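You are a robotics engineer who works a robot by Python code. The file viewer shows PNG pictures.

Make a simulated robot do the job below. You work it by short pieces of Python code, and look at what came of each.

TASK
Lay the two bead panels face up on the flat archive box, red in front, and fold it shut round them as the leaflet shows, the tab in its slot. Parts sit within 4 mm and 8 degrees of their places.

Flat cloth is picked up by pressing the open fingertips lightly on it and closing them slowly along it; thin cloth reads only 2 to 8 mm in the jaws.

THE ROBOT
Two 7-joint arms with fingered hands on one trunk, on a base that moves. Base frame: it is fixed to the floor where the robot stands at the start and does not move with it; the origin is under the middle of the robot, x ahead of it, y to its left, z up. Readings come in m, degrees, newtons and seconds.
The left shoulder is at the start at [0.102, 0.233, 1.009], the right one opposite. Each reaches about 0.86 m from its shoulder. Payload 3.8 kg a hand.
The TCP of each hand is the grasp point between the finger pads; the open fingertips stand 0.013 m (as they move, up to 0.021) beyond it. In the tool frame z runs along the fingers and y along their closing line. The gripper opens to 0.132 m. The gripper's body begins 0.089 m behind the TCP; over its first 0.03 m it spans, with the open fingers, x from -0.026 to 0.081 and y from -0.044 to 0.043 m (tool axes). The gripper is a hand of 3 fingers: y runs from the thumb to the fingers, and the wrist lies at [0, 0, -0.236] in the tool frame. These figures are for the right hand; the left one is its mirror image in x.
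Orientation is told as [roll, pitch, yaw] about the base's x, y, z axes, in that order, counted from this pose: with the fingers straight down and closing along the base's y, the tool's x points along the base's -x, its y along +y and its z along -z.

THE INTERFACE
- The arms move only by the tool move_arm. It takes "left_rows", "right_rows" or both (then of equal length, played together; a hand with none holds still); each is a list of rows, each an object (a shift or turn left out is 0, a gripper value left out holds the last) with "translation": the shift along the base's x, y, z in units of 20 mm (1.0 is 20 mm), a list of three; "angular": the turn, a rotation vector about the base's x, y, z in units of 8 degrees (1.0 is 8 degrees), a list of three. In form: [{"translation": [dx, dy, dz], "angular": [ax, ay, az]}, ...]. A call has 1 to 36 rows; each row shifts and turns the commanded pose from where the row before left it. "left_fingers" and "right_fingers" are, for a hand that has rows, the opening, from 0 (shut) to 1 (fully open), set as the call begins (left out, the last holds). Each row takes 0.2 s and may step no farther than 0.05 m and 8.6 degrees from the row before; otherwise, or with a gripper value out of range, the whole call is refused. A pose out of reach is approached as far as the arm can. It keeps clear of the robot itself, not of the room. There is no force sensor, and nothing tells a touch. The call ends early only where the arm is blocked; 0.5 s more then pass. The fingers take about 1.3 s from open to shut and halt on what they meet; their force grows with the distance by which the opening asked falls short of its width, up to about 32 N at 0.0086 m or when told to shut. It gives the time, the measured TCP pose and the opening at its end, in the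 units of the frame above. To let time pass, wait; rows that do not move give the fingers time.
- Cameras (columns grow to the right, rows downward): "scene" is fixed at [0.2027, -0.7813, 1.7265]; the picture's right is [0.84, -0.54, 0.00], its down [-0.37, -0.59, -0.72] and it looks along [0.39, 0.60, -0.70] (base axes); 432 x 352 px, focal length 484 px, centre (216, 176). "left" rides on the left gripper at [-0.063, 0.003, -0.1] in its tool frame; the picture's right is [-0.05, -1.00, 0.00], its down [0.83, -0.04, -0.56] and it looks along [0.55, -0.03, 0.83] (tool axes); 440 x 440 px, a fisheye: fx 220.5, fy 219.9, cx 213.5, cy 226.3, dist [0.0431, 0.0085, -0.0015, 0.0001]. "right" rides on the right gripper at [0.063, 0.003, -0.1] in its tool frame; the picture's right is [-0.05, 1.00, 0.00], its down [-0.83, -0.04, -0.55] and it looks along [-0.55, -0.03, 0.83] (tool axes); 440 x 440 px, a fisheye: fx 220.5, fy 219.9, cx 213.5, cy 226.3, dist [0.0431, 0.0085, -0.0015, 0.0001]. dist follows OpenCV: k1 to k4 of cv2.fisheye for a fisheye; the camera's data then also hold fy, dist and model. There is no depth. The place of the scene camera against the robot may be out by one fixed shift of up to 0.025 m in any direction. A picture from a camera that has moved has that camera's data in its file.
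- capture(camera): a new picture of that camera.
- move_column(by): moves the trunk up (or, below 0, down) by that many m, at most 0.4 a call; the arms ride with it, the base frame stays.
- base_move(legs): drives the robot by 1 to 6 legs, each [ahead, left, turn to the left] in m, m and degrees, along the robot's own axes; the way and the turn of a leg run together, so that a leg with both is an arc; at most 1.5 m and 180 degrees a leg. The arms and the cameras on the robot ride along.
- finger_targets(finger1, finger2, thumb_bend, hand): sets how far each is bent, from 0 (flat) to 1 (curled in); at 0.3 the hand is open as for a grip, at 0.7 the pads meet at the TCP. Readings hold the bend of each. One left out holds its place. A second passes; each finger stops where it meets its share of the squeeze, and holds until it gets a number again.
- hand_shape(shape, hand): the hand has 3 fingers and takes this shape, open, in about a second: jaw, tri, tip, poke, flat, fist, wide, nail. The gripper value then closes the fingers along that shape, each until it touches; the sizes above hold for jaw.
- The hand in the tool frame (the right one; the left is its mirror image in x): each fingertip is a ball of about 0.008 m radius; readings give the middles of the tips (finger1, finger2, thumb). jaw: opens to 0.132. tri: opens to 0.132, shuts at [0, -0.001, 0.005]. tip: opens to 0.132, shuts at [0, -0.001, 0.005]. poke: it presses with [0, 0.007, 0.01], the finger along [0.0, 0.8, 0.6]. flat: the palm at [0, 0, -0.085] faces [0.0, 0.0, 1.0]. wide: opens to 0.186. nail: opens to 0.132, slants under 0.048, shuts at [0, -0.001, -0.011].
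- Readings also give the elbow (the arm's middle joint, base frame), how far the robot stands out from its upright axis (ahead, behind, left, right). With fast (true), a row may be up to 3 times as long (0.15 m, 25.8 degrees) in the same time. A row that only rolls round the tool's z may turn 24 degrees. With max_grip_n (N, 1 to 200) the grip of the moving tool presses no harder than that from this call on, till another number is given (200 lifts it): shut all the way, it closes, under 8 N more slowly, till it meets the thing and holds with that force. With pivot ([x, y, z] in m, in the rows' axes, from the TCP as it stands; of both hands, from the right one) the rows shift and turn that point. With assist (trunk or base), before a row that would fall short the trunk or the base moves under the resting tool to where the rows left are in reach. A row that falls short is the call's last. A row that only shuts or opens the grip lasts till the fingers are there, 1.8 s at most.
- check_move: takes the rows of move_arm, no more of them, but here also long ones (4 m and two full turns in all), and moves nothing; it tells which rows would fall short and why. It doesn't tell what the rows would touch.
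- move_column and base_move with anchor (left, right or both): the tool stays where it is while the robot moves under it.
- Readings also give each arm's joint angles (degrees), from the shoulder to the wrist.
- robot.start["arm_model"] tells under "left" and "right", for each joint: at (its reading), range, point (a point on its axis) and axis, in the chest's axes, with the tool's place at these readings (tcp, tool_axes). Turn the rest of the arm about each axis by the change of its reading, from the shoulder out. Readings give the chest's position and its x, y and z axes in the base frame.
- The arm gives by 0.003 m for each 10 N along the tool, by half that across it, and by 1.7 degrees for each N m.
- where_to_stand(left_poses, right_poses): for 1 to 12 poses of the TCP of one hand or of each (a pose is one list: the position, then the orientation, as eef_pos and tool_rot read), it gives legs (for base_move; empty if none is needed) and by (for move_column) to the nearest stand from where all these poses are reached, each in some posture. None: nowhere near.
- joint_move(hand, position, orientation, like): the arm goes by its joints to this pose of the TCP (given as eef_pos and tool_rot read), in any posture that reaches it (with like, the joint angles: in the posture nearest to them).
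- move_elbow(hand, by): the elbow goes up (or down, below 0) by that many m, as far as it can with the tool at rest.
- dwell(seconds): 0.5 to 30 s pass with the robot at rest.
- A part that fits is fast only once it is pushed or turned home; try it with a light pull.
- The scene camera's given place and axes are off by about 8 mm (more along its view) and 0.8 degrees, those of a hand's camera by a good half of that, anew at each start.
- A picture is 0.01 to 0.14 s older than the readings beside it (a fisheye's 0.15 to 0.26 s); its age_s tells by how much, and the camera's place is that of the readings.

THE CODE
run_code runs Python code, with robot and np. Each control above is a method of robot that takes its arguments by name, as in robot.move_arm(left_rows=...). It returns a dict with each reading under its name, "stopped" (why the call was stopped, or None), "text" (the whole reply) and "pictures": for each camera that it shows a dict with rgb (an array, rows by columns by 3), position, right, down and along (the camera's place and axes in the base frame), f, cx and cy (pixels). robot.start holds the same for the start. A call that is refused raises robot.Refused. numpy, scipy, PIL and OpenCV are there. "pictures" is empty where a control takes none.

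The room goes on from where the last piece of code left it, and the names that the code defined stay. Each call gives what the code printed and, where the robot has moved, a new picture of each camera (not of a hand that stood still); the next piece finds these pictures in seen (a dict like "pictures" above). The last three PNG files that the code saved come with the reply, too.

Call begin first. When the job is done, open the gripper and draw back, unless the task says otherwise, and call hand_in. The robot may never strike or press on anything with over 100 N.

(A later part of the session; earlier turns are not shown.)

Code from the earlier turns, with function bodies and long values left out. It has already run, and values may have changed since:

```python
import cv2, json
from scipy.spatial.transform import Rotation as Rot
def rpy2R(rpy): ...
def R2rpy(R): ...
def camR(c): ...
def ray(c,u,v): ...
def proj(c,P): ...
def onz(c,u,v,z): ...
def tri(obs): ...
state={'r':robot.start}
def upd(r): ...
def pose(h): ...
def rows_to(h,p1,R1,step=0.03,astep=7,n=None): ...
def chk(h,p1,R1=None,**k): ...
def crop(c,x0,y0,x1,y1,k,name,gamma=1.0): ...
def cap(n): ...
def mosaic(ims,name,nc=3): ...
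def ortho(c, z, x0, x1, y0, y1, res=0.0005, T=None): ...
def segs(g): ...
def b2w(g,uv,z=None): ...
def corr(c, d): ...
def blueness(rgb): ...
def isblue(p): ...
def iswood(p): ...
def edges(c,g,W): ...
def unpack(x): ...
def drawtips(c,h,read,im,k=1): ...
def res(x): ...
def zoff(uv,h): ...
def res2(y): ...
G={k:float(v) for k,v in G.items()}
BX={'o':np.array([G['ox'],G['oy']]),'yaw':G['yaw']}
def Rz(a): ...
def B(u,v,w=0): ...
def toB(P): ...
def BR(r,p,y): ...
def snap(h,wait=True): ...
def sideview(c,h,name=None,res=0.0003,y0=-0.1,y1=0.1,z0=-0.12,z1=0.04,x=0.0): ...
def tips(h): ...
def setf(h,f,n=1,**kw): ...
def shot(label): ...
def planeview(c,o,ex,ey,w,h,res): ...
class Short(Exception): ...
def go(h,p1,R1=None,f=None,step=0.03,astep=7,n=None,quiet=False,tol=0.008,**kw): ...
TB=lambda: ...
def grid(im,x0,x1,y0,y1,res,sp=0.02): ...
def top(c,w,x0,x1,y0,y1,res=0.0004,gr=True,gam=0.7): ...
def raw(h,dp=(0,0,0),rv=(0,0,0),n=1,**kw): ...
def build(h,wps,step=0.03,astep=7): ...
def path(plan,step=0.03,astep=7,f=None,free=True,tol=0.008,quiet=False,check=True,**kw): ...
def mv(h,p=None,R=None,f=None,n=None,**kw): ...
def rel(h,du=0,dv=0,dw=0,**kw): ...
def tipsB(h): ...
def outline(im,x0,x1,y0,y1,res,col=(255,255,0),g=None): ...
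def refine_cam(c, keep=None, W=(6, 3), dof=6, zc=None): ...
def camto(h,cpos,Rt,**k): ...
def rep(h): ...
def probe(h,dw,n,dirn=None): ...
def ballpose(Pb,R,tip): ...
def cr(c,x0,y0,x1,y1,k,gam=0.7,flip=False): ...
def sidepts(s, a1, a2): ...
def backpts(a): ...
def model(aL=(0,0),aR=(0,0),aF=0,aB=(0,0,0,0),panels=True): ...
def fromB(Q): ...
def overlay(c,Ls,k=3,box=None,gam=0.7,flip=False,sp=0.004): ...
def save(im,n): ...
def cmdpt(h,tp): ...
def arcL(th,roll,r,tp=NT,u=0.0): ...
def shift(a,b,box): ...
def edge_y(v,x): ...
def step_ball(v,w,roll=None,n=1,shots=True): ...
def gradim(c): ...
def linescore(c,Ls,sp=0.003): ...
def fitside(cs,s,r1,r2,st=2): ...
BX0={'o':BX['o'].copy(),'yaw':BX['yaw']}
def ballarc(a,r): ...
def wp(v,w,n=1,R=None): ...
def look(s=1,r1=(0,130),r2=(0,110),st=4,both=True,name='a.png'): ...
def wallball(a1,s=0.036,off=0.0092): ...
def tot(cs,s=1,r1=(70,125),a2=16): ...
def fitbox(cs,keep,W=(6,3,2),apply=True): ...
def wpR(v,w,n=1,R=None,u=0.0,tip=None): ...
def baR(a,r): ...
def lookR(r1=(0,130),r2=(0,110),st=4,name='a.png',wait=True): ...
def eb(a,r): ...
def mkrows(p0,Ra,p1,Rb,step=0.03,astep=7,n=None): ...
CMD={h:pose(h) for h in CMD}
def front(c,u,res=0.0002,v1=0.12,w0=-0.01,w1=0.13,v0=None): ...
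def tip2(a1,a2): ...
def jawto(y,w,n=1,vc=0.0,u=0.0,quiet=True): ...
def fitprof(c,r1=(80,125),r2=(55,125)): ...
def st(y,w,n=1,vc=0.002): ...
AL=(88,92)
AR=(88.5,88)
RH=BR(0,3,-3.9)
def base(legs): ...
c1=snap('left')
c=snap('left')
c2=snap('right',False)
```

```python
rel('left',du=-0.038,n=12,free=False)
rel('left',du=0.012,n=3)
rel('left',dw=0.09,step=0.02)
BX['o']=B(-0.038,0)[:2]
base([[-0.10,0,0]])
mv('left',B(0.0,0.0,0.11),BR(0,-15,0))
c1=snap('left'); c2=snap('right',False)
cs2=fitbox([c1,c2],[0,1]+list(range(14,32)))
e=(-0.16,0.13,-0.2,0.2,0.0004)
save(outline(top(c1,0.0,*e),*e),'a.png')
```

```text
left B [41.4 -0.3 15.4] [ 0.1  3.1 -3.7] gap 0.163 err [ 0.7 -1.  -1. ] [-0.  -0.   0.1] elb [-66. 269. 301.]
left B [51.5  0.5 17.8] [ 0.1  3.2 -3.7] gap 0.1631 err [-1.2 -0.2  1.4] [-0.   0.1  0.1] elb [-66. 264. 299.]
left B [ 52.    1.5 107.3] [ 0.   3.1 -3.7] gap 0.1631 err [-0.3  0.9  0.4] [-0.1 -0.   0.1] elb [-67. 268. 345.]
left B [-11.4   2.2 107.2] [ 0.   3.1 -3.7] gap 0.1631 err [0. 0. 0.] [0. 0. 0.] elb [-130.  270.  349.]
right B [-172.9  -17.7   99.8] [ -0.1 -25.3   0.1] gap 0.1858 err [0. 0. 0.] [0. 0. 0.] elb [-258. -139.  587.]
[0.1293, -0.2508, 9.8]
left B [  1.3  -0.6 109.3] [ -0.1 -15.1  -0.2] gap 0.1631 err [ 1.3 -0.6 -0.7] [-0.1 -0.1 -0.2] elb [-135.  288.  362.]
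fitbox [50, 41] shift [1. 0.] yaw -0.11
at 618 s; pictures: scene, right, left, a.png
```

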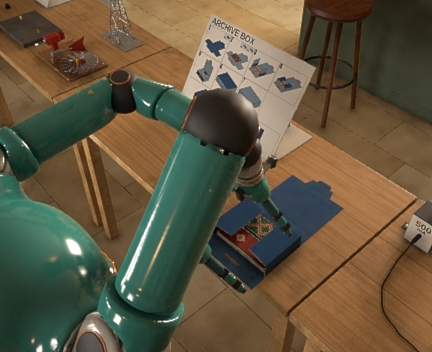

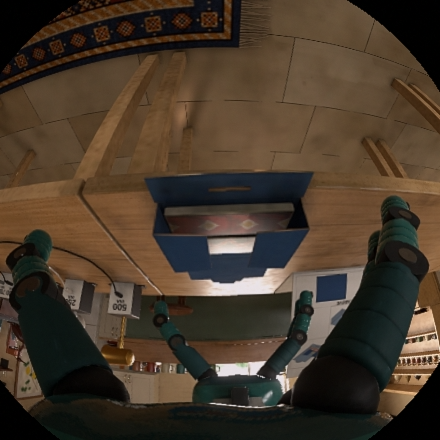

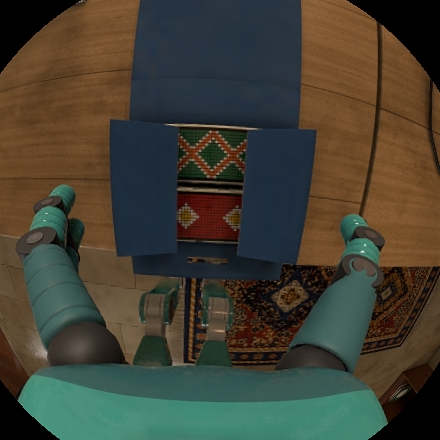

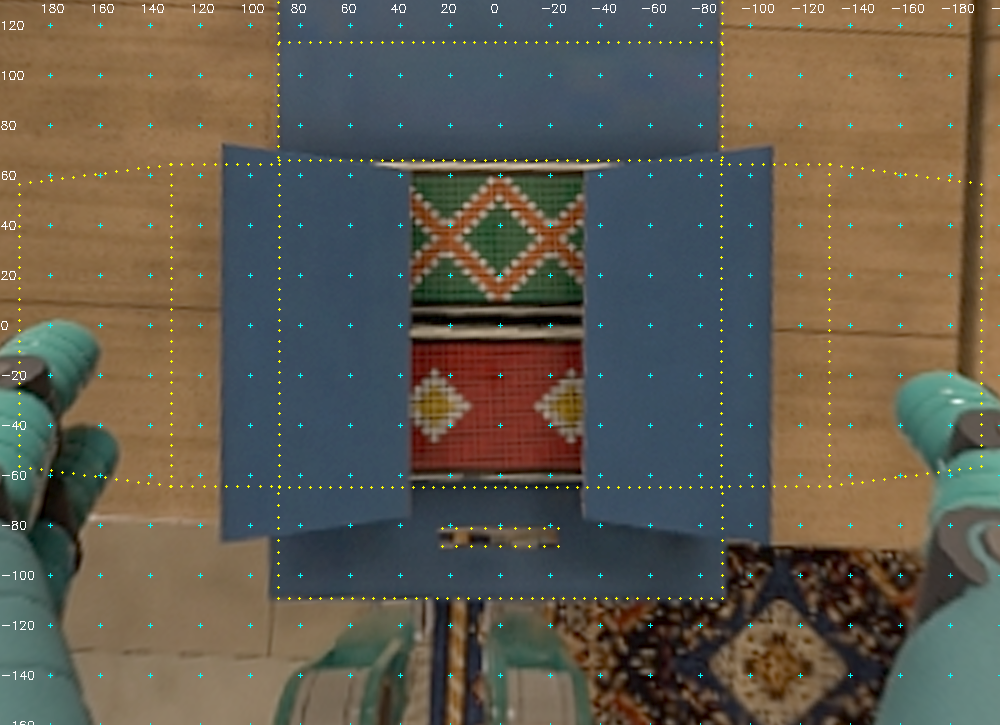

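```python
import inspect
print(BX, BX0)
cs=cap('scene') if 'cap' in globals() else None
```

```text
{'o': array([ 0.6797, -0.2096]), 'yaw': np.float64(10.811324215878932)} {'o': array([ 0.7373, -0.196 ]), 'yaw': 10.908013141212303}
at 618 s; pictures: none, as the robot has not moved
```

```python
S=cap('scene'); cl=snap('left',wait=False); cR=snap('right',wait=False)
save(cv2.resize(S['rgb'],None,fx=2.5,fy=2.5,interpolation=cv2.INTER_CUBIC),'s.png')
M=model(aL=AL,aR=AR)
save(overlay(cl,M,2),'l.png'); save(overlay(cR,M,2),'r.png')
rep('left');rep('right')
print(state['r']['text'])
print(G)
```

```text
left B [  0.2  -0.7 109.4] [ -0.1 -15.1  -0.1] gap 0.1631 err [ 0.7 -0.5 -0.4] [-0.1 -0.1 -0.2] elb [-136.  287.  362.]
right B [-173.5  -18.1   99.5] [ -0.  -25.2  -0. ] gap 0.1858 err [ 0.4  0.  -0.3] [ 0.1  0.1 -0.2] elb [-259. -140.  586.]
t: 617.9
left_eef_pos: [0.68, -0.2103, 0.8696]
left_tool_rot: [-0.1, -15.1, 10.7]
left_finger_gap: 0.1631
left_shape: wide
left_bend: [0.16, 0.17, 0.05]
left_fingertips: [[-0.0119, 0.0885, -0.0039], [0.0125, 0.0882, -0.0043], [0.0007, -0.0901, -0.006]]
left_joint angles: [121.0, 31.4, -82.2, 86.8, -97.6, 82.3, -6.5]
left_elbow: [0.4917, 0.0471, 1.1226]
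right_eef_pos: [0.5127, -0.2599, 0.8597]
right_tool_rot: [0.0, -25.2, 10.8]
right_finger_gap: 0.1858
right_shape: wide
right_bend: [0.02, 0.02, 0.0]
right_fingertips: [[0.0124, 0.1016, -0.012], [-0.0125, 0.1019, -0.0124], [-0.0006, -0.1015, -0.016]]
right_joint angles: [169.4, 31.8, -135.6, 144.0, 64.1, -38.8, 55.1]
right_elbow: [0.4517, -0.396, 1.346]
trunk travel left (down, up): [-0.378, 0.103]
robot x, y, heading: [0.1289, -0.2509, 9.8]
stands out: [0.597, 0.28, 0.311, 0.295]
chest position: [0.1726, -0.2427, 1.077]
chest axes: [[0.8821, 0.1542, -0.445], [-0.1722, 0.9851, 0.0], [0.4384, 0.0766, 0.8955]]
{'ox': 0.7372793244289724, 'oy': -0.19602651443028946, 'yaw': 10.908013141212303, 'z': 0.7612025507585901, 'af': -0.06434477792062149, 'ab': 0.06434872671658334, 'b': 0.08871082867588, 'uf': -0.10927063881318522, 'sw': 0.13203196056380312, 'sf': 0.19233626774020987, 'st': 0.0078729416907554, 'ul': 0.2482681098727279, 'slu0': -0.08832891841777982, 'slu1': -0.08107029012802748, 'slv': 0.023393662594860854, 'ut': 0.27458256328314784, 'utab': 0.28757513917895944, 'vt0': 0.042262273027543325, 'vt1': 0.0342337438393882, 'vtab': 0.020525456334881315}
at 618 s; pictures: s.png, l.png, r.png
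```

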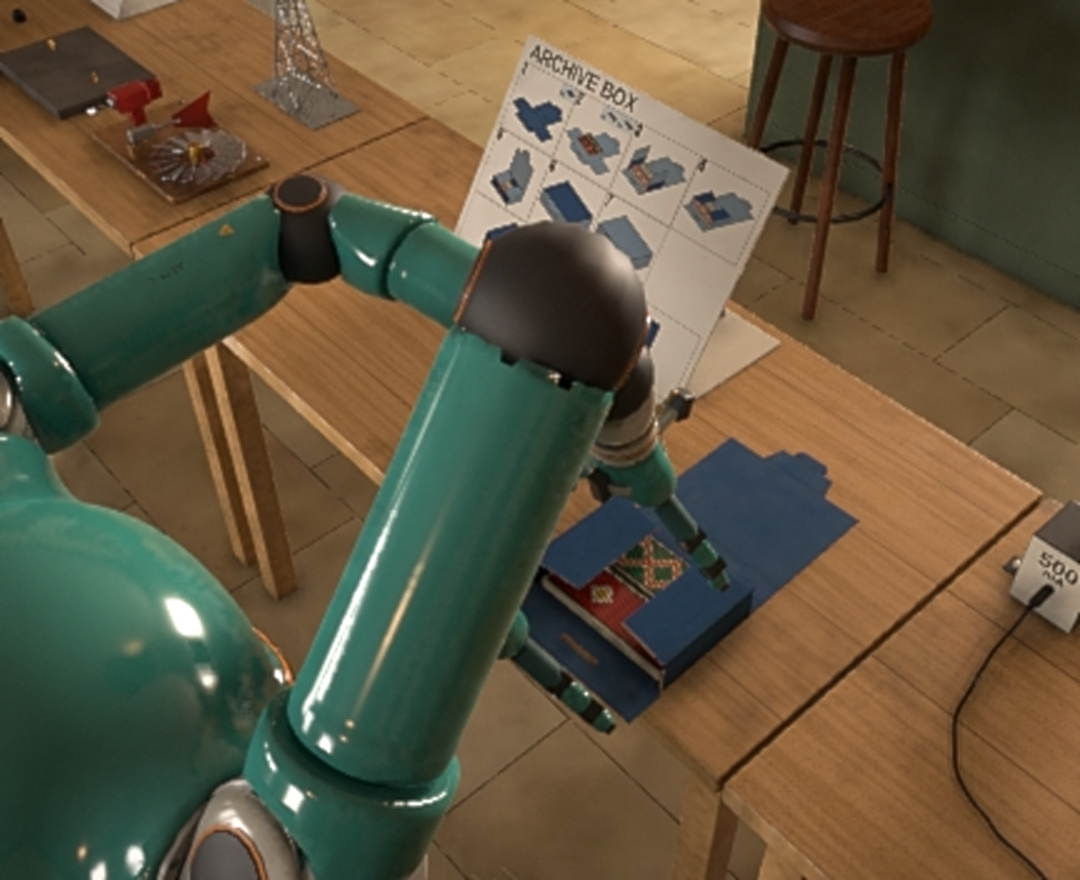

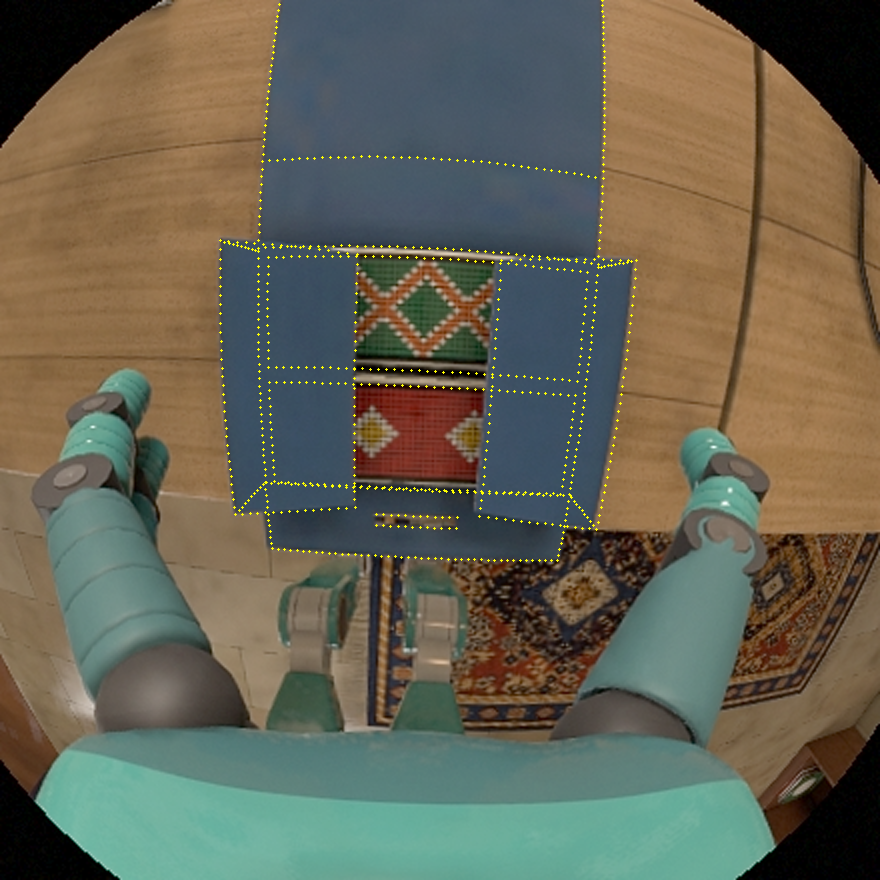

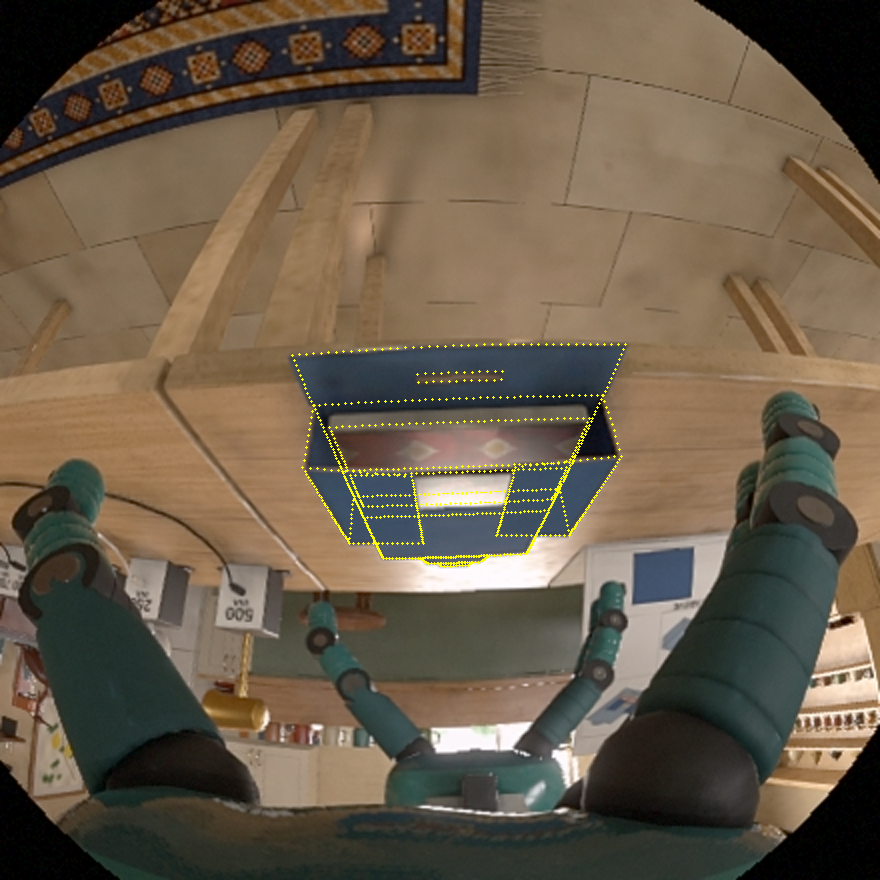

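```python
RV=BR(0,0,0)
mv('left',B(-0.02,0,0.075),RV,f=0.85)
print((tipsB('left')*1000).round(1))
upd(robot.hand_shape(shape='jaw',hand='right')); setf('right',0.6)
print((tips('right')*1000).round(1))
def Rtool(R,az): return R@Rot.from_euler('z',az,degrees=True).as_matrix()
for az in (7,-7):
    R=Rtool(BR(0,-55,0),az); t=(tips('right')@R.T)@Rz(BX['yaw']); print(az,(t*1000).round(1).tolist())
def chk(h,wps):
    rows,_=build(h,wps,0.05,8)
    return robot.check_move(**{h+'_rows':rows})['text']
for pit in (-45,-55,-65):
    R=BR(0,pit,0)
    print(pit,chk('right',[(B(-0.14,0,0.05),R),(B(-0.135,0,-0.025),R),(B(-0.11,0,-0.02),R),(B(-0.08,0,0.03),R),(B(-0.02,0,0.03),R)])[:400])
```

```text
left B [-18.4  -0.3  75.3] [-0.1 -0.1 -0.1] gap 0.156 err [ 1.6 -0.3  0.3] [-0.1 -0.1 -0.1] elb [-131.  275.  333.]
[[ -6.1  87.   76.7]
 [-30.8  87.7  78. ]
 [-18.9 -88.   79.3]]
[[ 12.8  48.5   5.1]
 [-12.1  47.7   4.7]
 [ -0.2 -48.9   4.4]]
7 [[0.3, 49.7, -8.5], [14.1, 45.9, 11.9], [0.3, -48.6, -7.2]]
-7 [[-6.5, 46.6, -18.2], [7.4, 48.8, 2.4], [7.1, -48.5, 2.5]]
-45 right hand would fall short: row 1 (row 1: joint 1, 4 at its end (1 is at the shoulder); short by 0.017 m and 6.0 degrees; another posture of the arm reaches the last pose; with assist the robot looks for a place from which the rows are in reach)
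right fingertips at the last pose, as now bent (base frame): [[0.648, -0.169, 0.779], [0.665, -0.166, 0.796], [0.674, -0.263, 0.788]]
-55 right hand would fall short: row 1, 2, 3, 4 (row 1: joint 1, 4 at its end (1 is at the shoulder); short by 0.015 m and 7.0 degrees; another posture of the arm reaches the last pose; with assist the robot looks for a place from which the rows are in reach)
right fingertips at the last pose, as now bent (base frame): [[0.65, -0.169, 0.778], [0.664, -0.166, 0.798], [0.674, -0.263, 0.789]]
-65 right hand would fall short: row 1, 2, 3, 4, 5 (row 1: joint 1, 4 at its end (1 is at the shoulder); short by 0.012 m and 8.0 degrees; another posture of the arm reaches the last pose; with assist the robot looks for a place from which the rows are in reach)
right fingertips at the last pose, as now bent (base frame): [[0.652, -0.168, 0.778], [0.662, -0.166, 0.8], [0.675, -0.263, 0.789]]
at 622 s; pictures: scene, right, left
```

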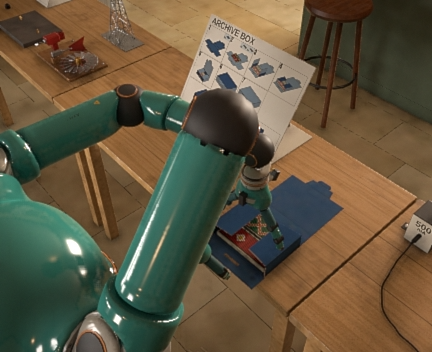

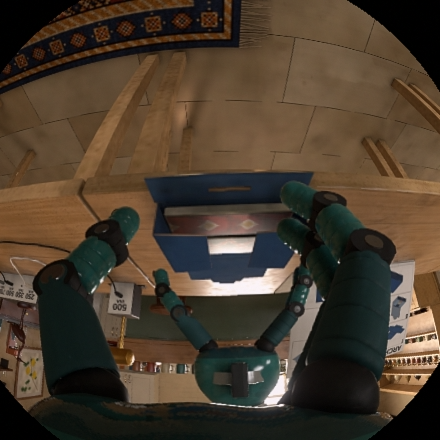

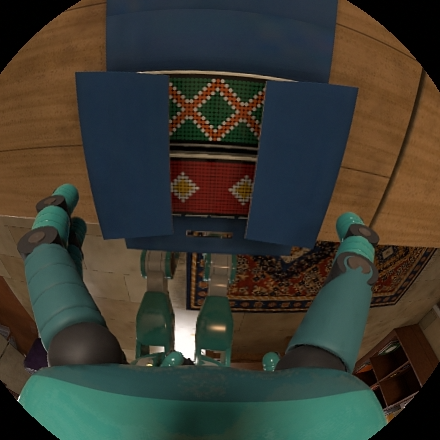

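```python
rel('left',dw=0.02)
base([[-0.05,0,0]])
mv('left',B(-0.02,0,0.075),RV)
for pit in (-45,-55,-65):
    R=BR(0,pit,0)
    print(pit,chk('right',[(B(-0.15,0,0.05),BR(0,-30,0)),(B(-0.135,0,-0.02),R),(B(-0.11,0,-0.02),R),(B(-0.08,0,0.03),R),(B(-0.02,0,0.03),R)])[:300])
```

```text
left B [-16.9   1.6  93.6] [-0.1 -0.1 -0.1] gap 0.1559 err [ 2.5  1.7 -1.5] [-0.1 -0.1 -0.1] elb [-130.  278.  345.]
left B [-65.7   0.6  93.6] [-0.1  0.  -0.1] gap 0.1559 err [0. 0. 0.] [0. 0. 0.] elb [-181.  280.  342.]
right B [-221.4  -18.4   99.1] [  0.  -25.2   0.1] gap 0.0792 err [0. 0. 0.] [0. 0. 0.] elb [-307. -138.  586.]
[0.0841, -0.2573, 10.1]
left B [-22.5   0.7  77.3] [ 0.  0. -0.] gap 0.1559 err [-2.5  0.7  2.3] [ 0.  0. -0.] elb [-182.  251.  327.]
-45 every row is in reach
right fingertips at the last pose, as now bent (base frame): [[0.647, -0.168, 0.78], [0.663, -0.165, 0.797], [0.672, -0.262, 0.789]]
-55 every row is in reach
right fingertips at the last pose, as now bent (base frame): [[0.649, -0.168, 0.779], [0.662, -0.165, 0.799], [0.673, -0.262, 0.789]]
-65 every row is in reach
right fingertips at the last pose, as now bent (base frame): [[0.651, -0.167, 0.779], [0.661, -0.165, 0.8], [0.673, -0.262, 0.79]]
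at 625 s; pictures: scene, right
```

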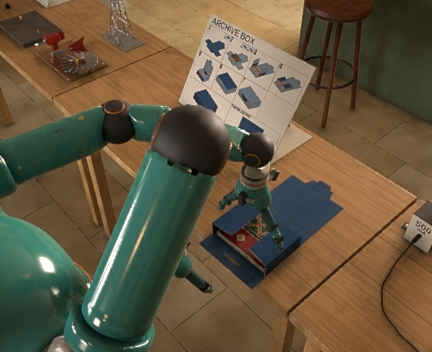

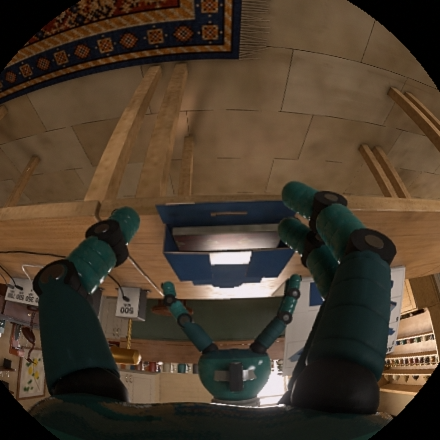

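```python
RF=Rtool(BR(0,-55,0),-7)
TF=np.array([-0.0061,-0.0006,0.0045])  # midpoint of finger2 and thumb
mv('right',B(-0.16,0,0.05),BR(0,-35,0))
mv('right',ballpose(B(-0.135,0,-0.014),RF,TF),RF)
print((tipsB('right')*1000).round(1))
mv('left',B(-0.02,0,0.065),RV)
cl=snap('left'); cR=snap('right',wait=False)
cc=fitbox([cl],[0,1]+list(range(14,32)),apply=False)
M=model(aL=AL,aR=AR)
save(overlay(cl,M,2),'l.png'); save(overlay(cR,M,2),'r.png')
print((tipsB('left')*1000).round(1))
```

```text
right B [-159.1   -2.3   50.9] [  0.1 -35.1  -0.2] gap 0.0792 err [ 0.9 -2.3  0.9] [ 0.1 -0.1 -0.2] elb [-228. -160.  488.]
right B [-142.2    0.7  -15.5] [ -9.7 -54.6  11.8] gap 0.0792 err [0.  0.9 0.9] [ 0.1 -0.2 -0.2] elb [-198.  -96.  365.]
[[-148.5   47.4  -33.6]
 [-134.7   49.5  -13. ]
 [-135.2  -47.8  -13.1]]
left B [-20.5  -0.2  65.3] [ 0.1 -0.1 -0.1] gap 0.1559 err [-0.5 -0.2  0.3] [ 0.1 -0.1 -0.1] elb [-183.  252.  325.]
fitbox [19] shift [-0.1 -0.8] yaw 0.25
[[ -7.9  86.9  68.2]
 [-33.   88.   68.4]
 [-21.  -87.7  69. ]]
at 629 s; pictures: scene, right, left, l.png, r.png
```

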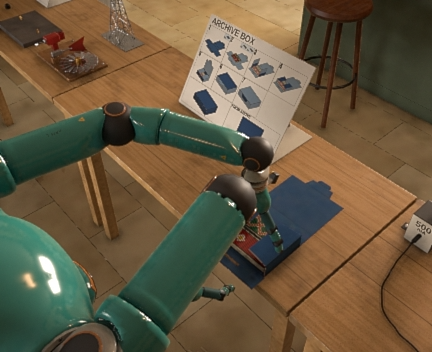

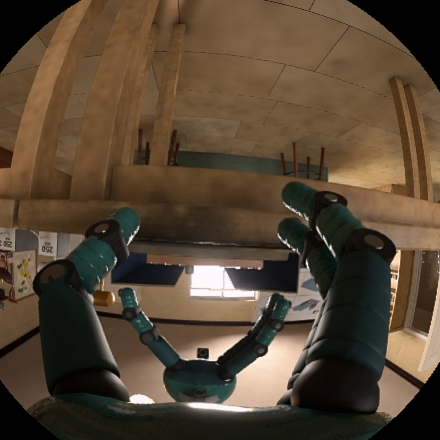

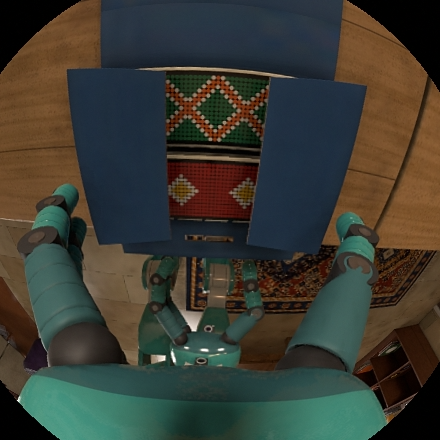

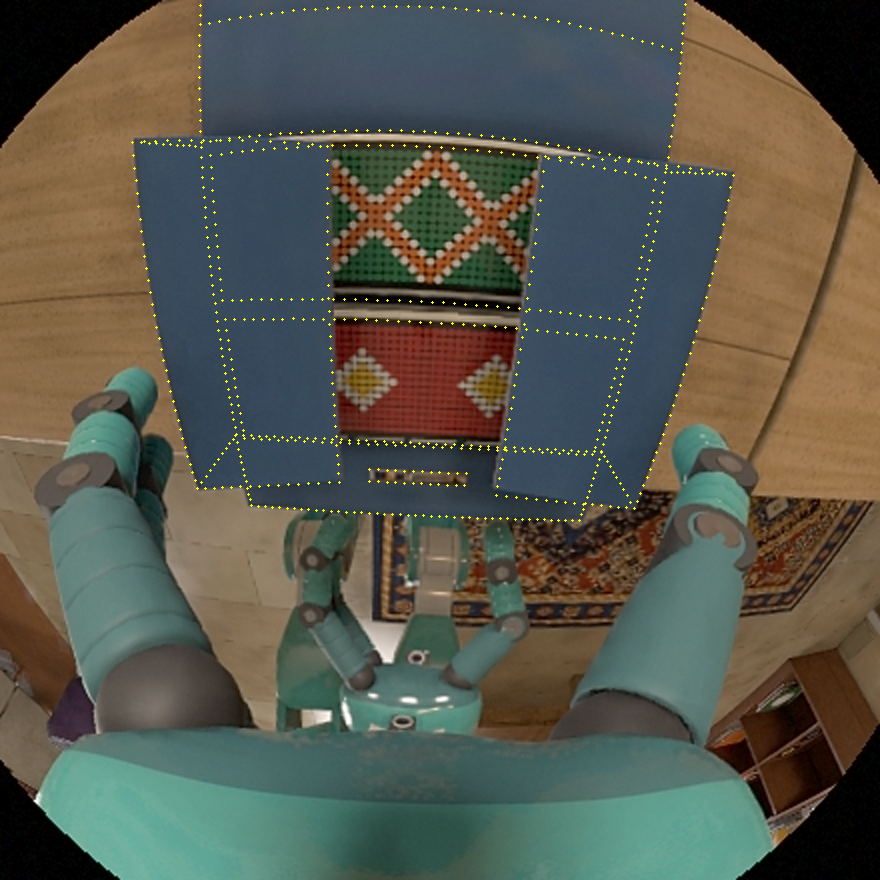

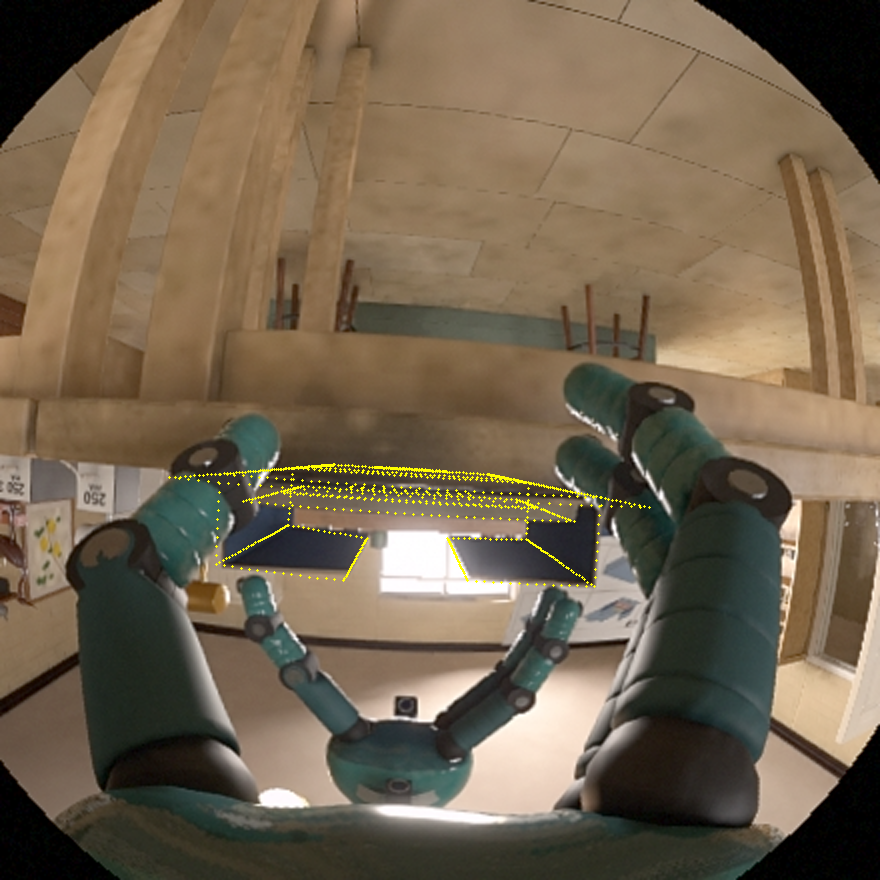

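```python
mv('left',B(-0.02,0,0.054),RV)
probe('left',-0.0015,4)
def fw(th,s,r=0.009):
    t=np.radians(th); d=np.array([-np.cos(t),np.sin(t)]); n=np.array([-np.sin(t),-np.cos(t)])
    q=np.array([-0.0648,0.001])+s*d+r*n; return q
def fwp(th,s,R=None,T=None):
    R=RF if R is None else R; T=TF if T is None else T
    q=fw(th,s); return ballpose(B(q[0],0,q[1]),R,T)
mv('right',ballpose(B(-0.1045,0,-0.015),RF,TF),RF,step=0.01)
path({'right':[(fwp(th,0.040-0.008*th/90),RF,1) for th in range(0,46,5)]},free=False)
rep('left')
cl=snap('left'); cR=snap('right',wait=False)
M=model(aL=AL,aR=AR,aF=45)
save(overlay(cl,M,2),'l.png'); save(overlay(cR,M,2),'r.png')
```

```text
left B [-19.9   1.8  52.9] [ 0.1 -0.1 -0.1] gap 0.1559 err [ 0.1  1.8 -1.1] [ 0.1 -0.1 -0.1] elb [-180.  251.  319.]
cmd [-20.    0.6  52.1] err [-0.7  1.2  1.3] [ 0.1 -0.2 -0.1] tips [[86.9, -2.6], [88.0, -2.9], [-87.7, -3.8]] [0.18, 0.17, 0.12]
cmd [-20.    0.6  50.6] err [-0.7  0.2  0.2] [ 0.1 -0.2 -0.1] tips [[86.9, -2.6], [88.0, -2.9], [-87.7, -3.8]] [0.18, 0.17, 0.12]
cmd [-20.    0.6  49.1] err [-0.2  0.3  0.5] [ 0.1 -0.2 -0.1] tips [[86.9, -2.6], [88.0, -2.9], [-87.7, -3.8]] [0.18, 0.17, 0.12]
cmd [-20.    0.6  47.6] err [-1.   0.   3.1] [ 0.1 -0.2 -0.1] tips [[86.9, -2.6], [88.0, -2.9], [-88.8, -3.7]] [0.18, 0.17, 0.1]
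right B [-113.    -0.4  -16.4] [ -9.6 -54.4  11.8] gap 0.0792 err [-1.3 -0.2  1. ] [ 0.2  0.  -0.1] elb [-190. -142.  355.]
right B [-104.4    0.4   17.9] [ -9.5 -54.4  11.6] gap 0.0799 err [-0.5  0.6  0.2] [ 0.2  0.  -0.2] elb [-192. -152.  387.]
left B [-21.2   0.5  48.9] [ 0.1 -0.3 -0.1] gap 0.1584 err [-1.2 -0.1  1.3] [ 0.1 -0.3 -0.1] elb [-180.  253.  313.]
at 636 s; pictures: scene, right, left, l.png, r.png
```

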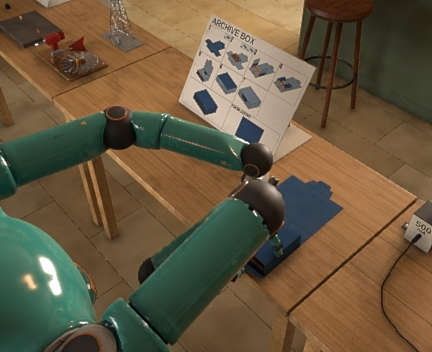

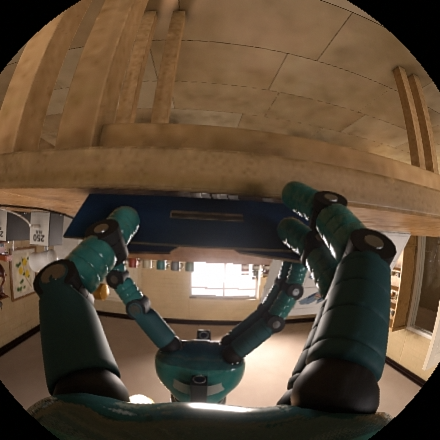

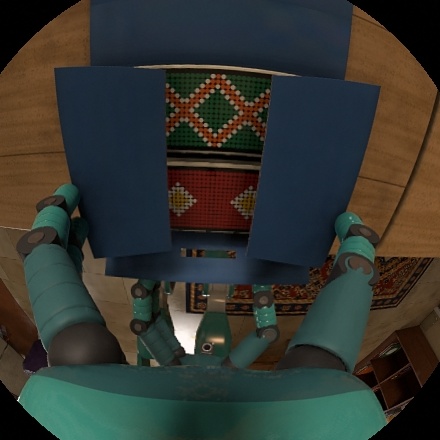

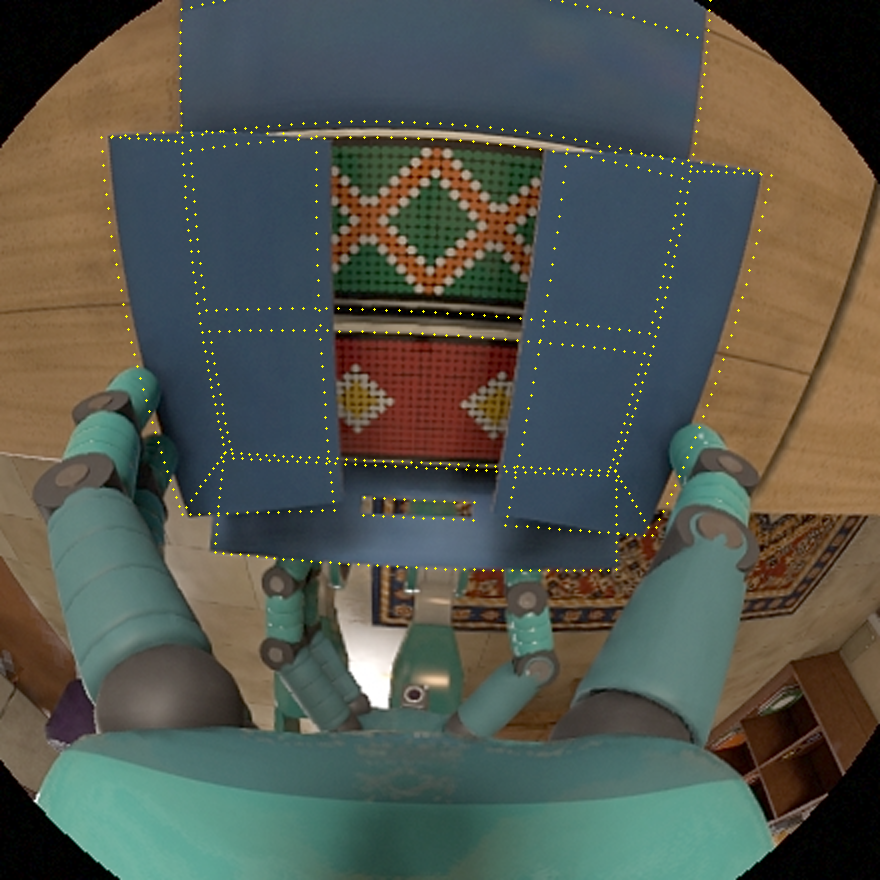

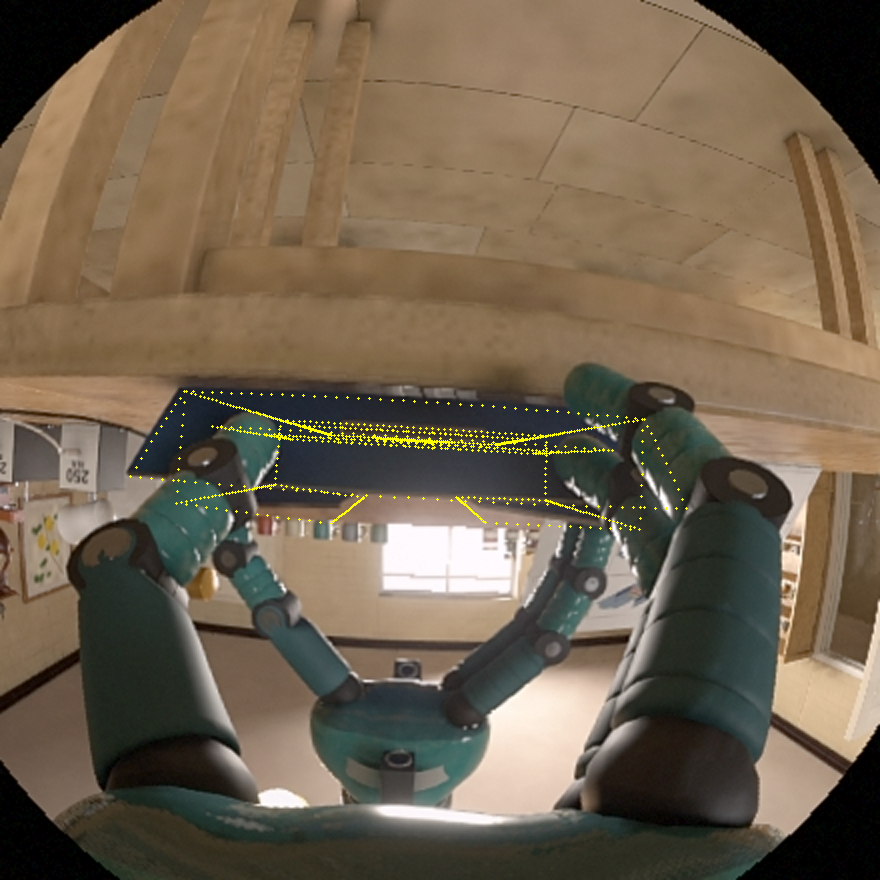

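```python
path({'right':[(fwp(th,0.040-0.008*th/90),RF,1) for th in range(50,91,5)]},free=False)
rep('left'); print((tipsB('right')*1000).round(1))
cl=snap('left'); cR=snap('right',wait=False)
M=model(aL=AL,aR=AR,aF=90)
save(overlay(cl,M,2),'l.png'); save(overlay(cR,M,2),'r.png')
```

```text
right B [-81.6   0.   30.4] [ -9.8 -54.5  12.2] gap 0.0794 err [-0.6  0.2 -0.2] [ 0.1 -0.1  0.2] elb [-195. -159.  406.]
left B [-20.2  -0.6  48.8] [ 0.2 -0.3 -0.1] gap 0.159 err [-0.2 -1.2  1.2] [ 0.2 -0.3 -0.1] elb [-183.  249.  316.]
[[-88.2  46.6  12.3]
 [-74.4  48.9  32.8]
 [-75.2 -48.4  33.7]]
at 639 s; pictures: scene, right, left, l.png, r.png
```

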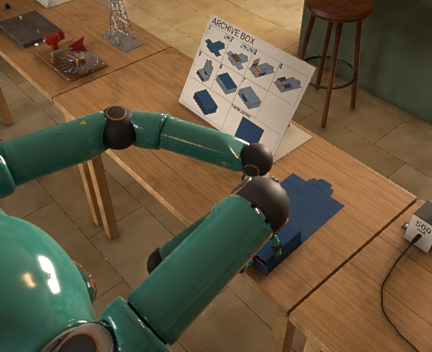

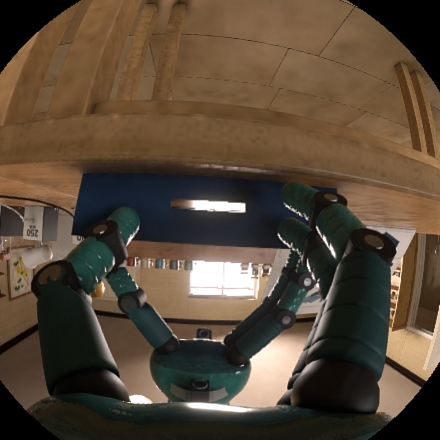

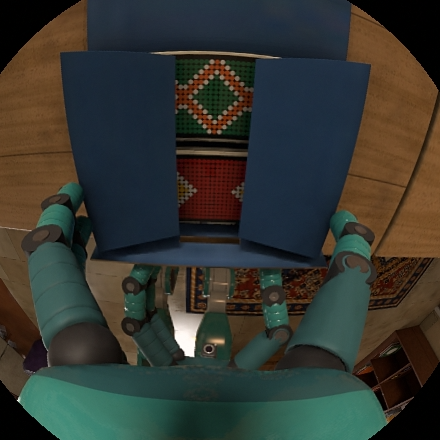

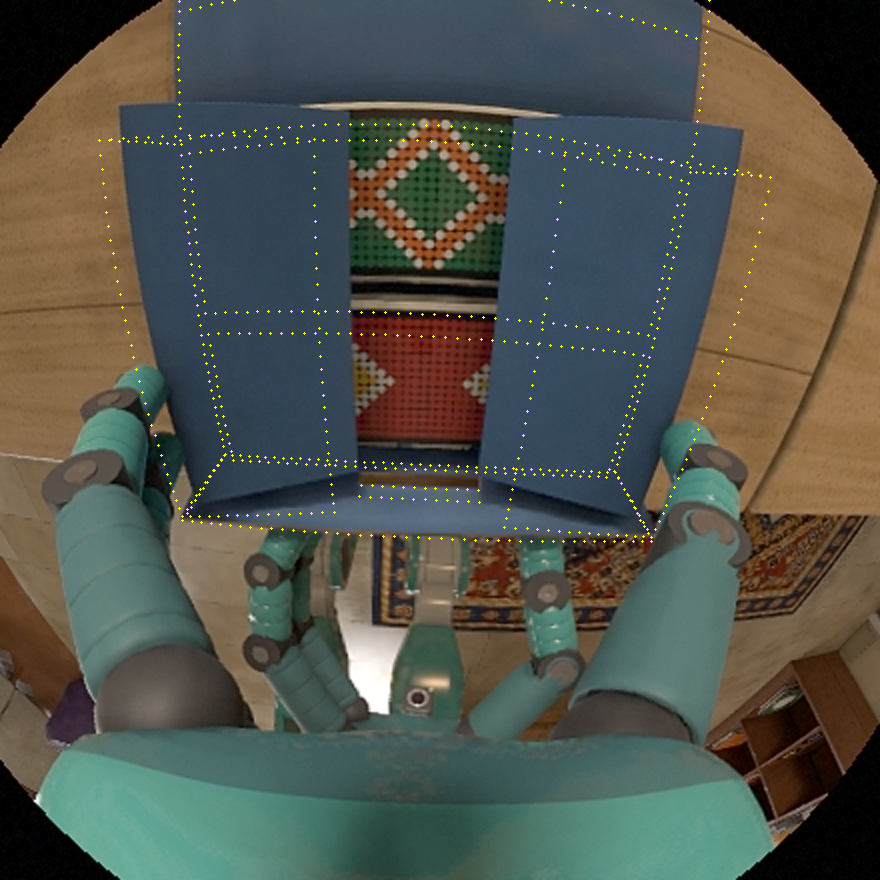

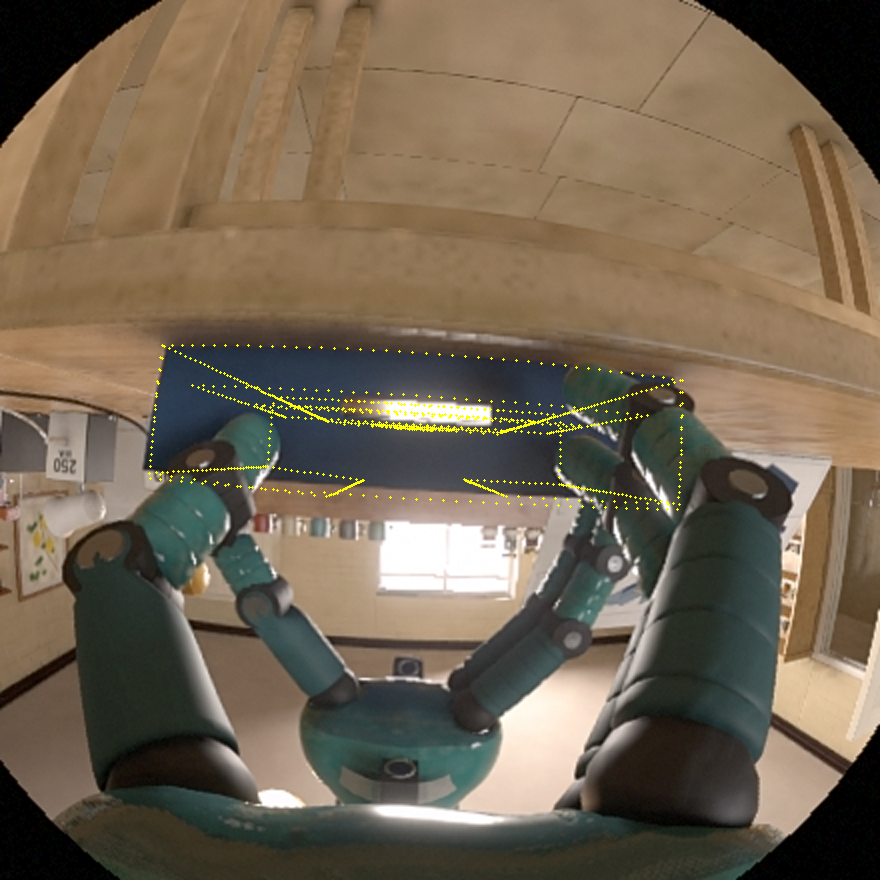

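```python
rel('right',du=-0.012,dw=-0.002,free=False,n=3)
rel('left',dw=0.012,n=3)
rel('right',du=-0.02,dw=0.0,n=3)
mv('left',B(0.0,0,0.11),BR(0,-15,0))
mv('right',B(-0.17,-0.0,0.07),BR(0,-35,0))
cl=snap('left'); cR=snap('right',wait=False)
cl,=fitbox([cl],list(range(14,26)),apply=False)
M=model(aL=AL,aR=AR,aF=55)
save(overlay(cl,M,2),'l.png'); save(overlay(cR,M,2),'r.png')
print(np.round(segs(G)[:,:,:2]*1000).tolist())
```

```text
right B [-92.6  -0.3  29.2] [ -9.7 -54.5  11.9] gap 0.0791 err [ 0.4 -0.2  0.6] [ 0.1 -0.1 -0.1] elb [-194. -161.  401.]
left B [-21.5   0.4  59.3] [ 0.1 -0.2 -0.1] gap 0.1592 err [-1.5 -0.3 -0.3] [ 0.1 -0.2 -0.1] elb [-185.  252.  322.]
right B [-111.7   -0.7   29.2] [ -9.7 -54.5  11.9] gap 0.0793 err [ 1.3 -0.6  0.6] [ 0.1 -0.1 -0.1] elb [-195. -152.  400.]
left B [ -0.2   0.1 108.2] [ -0.2 -15.   -0.1] gap 0.1592 err [-0.2  0.1 -1.8] [-0.2  0.  -0.2] elb [-182.  273.  360.]
right B [-171.1    0.6   69. ] [ -0.5 -35.1   0.2] gap 0.0793 err [-1.1  0.6 -1. ] [-0.4 -0.1 -0.1] elb [-218. -199.  469.]
fitbox [20] shift [-39.6   1.3] yaw 0.61
[[[-109.0, 0.0], [-109.0, -89.0]], [[-109.0, 89.0], [-109.0, 0.0]], [[-109.0, -89.0], [-67.0, -89.0]], [[-67.0, 89.0], [-109.0, 89.0]], [[-64.0, -92.0], [-64.0, -132.0]], [[-64.0, 132.0], [-64.0, 92.0]], [[-64.0, -132.0], [-56.0, -192.0]], [[-56.0, 192.0], [-64.0, 132.0]], [[-56.0, -192.0], [56.0, -192.0]], [[56.0, 192.0], [-56.0, 192.0]], [[56.0, -192.0], [64.0, -132.0]], [[64.0, 132.0], [56.0, 192.0]], [[64.0, -132.0], [64.0, -92.0]], [[64.0, 92.0], [64.0, 132.0]], [[67.0, -89.0], [248.0, -89.0]], [[248.0, 89.0], [67.0, 89.0]], [[248.0, -89.0], [248.0, -42.0]], [[248.0, 42.0], [248.0, 89.0]], [[248.0, -42.0], [275.0, -34.0]], [[275.0, 34.0], [248.0, 42.0]], [[275.0, -34.0], [275.0, -21.0]], [[275.0, 21.0],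 [275.0, 34.0]], [[275.0, -21.0], [288.0, -21.0]], [[288.0, 21.0], [275.0, 21.0]], [[288.0, -21.0], [288.0, 0.0]], [[288.0, 0.0], [288.0, 21.0]], [[-88.0, -23.0], [-88.0, 0.0]], [[-88.0, 0.0], [-88.0, 23.0]], [[-81.0, 0.0], [-81.0, -23.0]], [[-81.0, 23.0], [-81.0, 0.0]], [[-81.0, -23.0], [-88.0, -23.0]], [[-88.0, 23.0], [-81.0, 23.0]]]
at 645 s; pictures: scene, right, left, l.png, r.png
```

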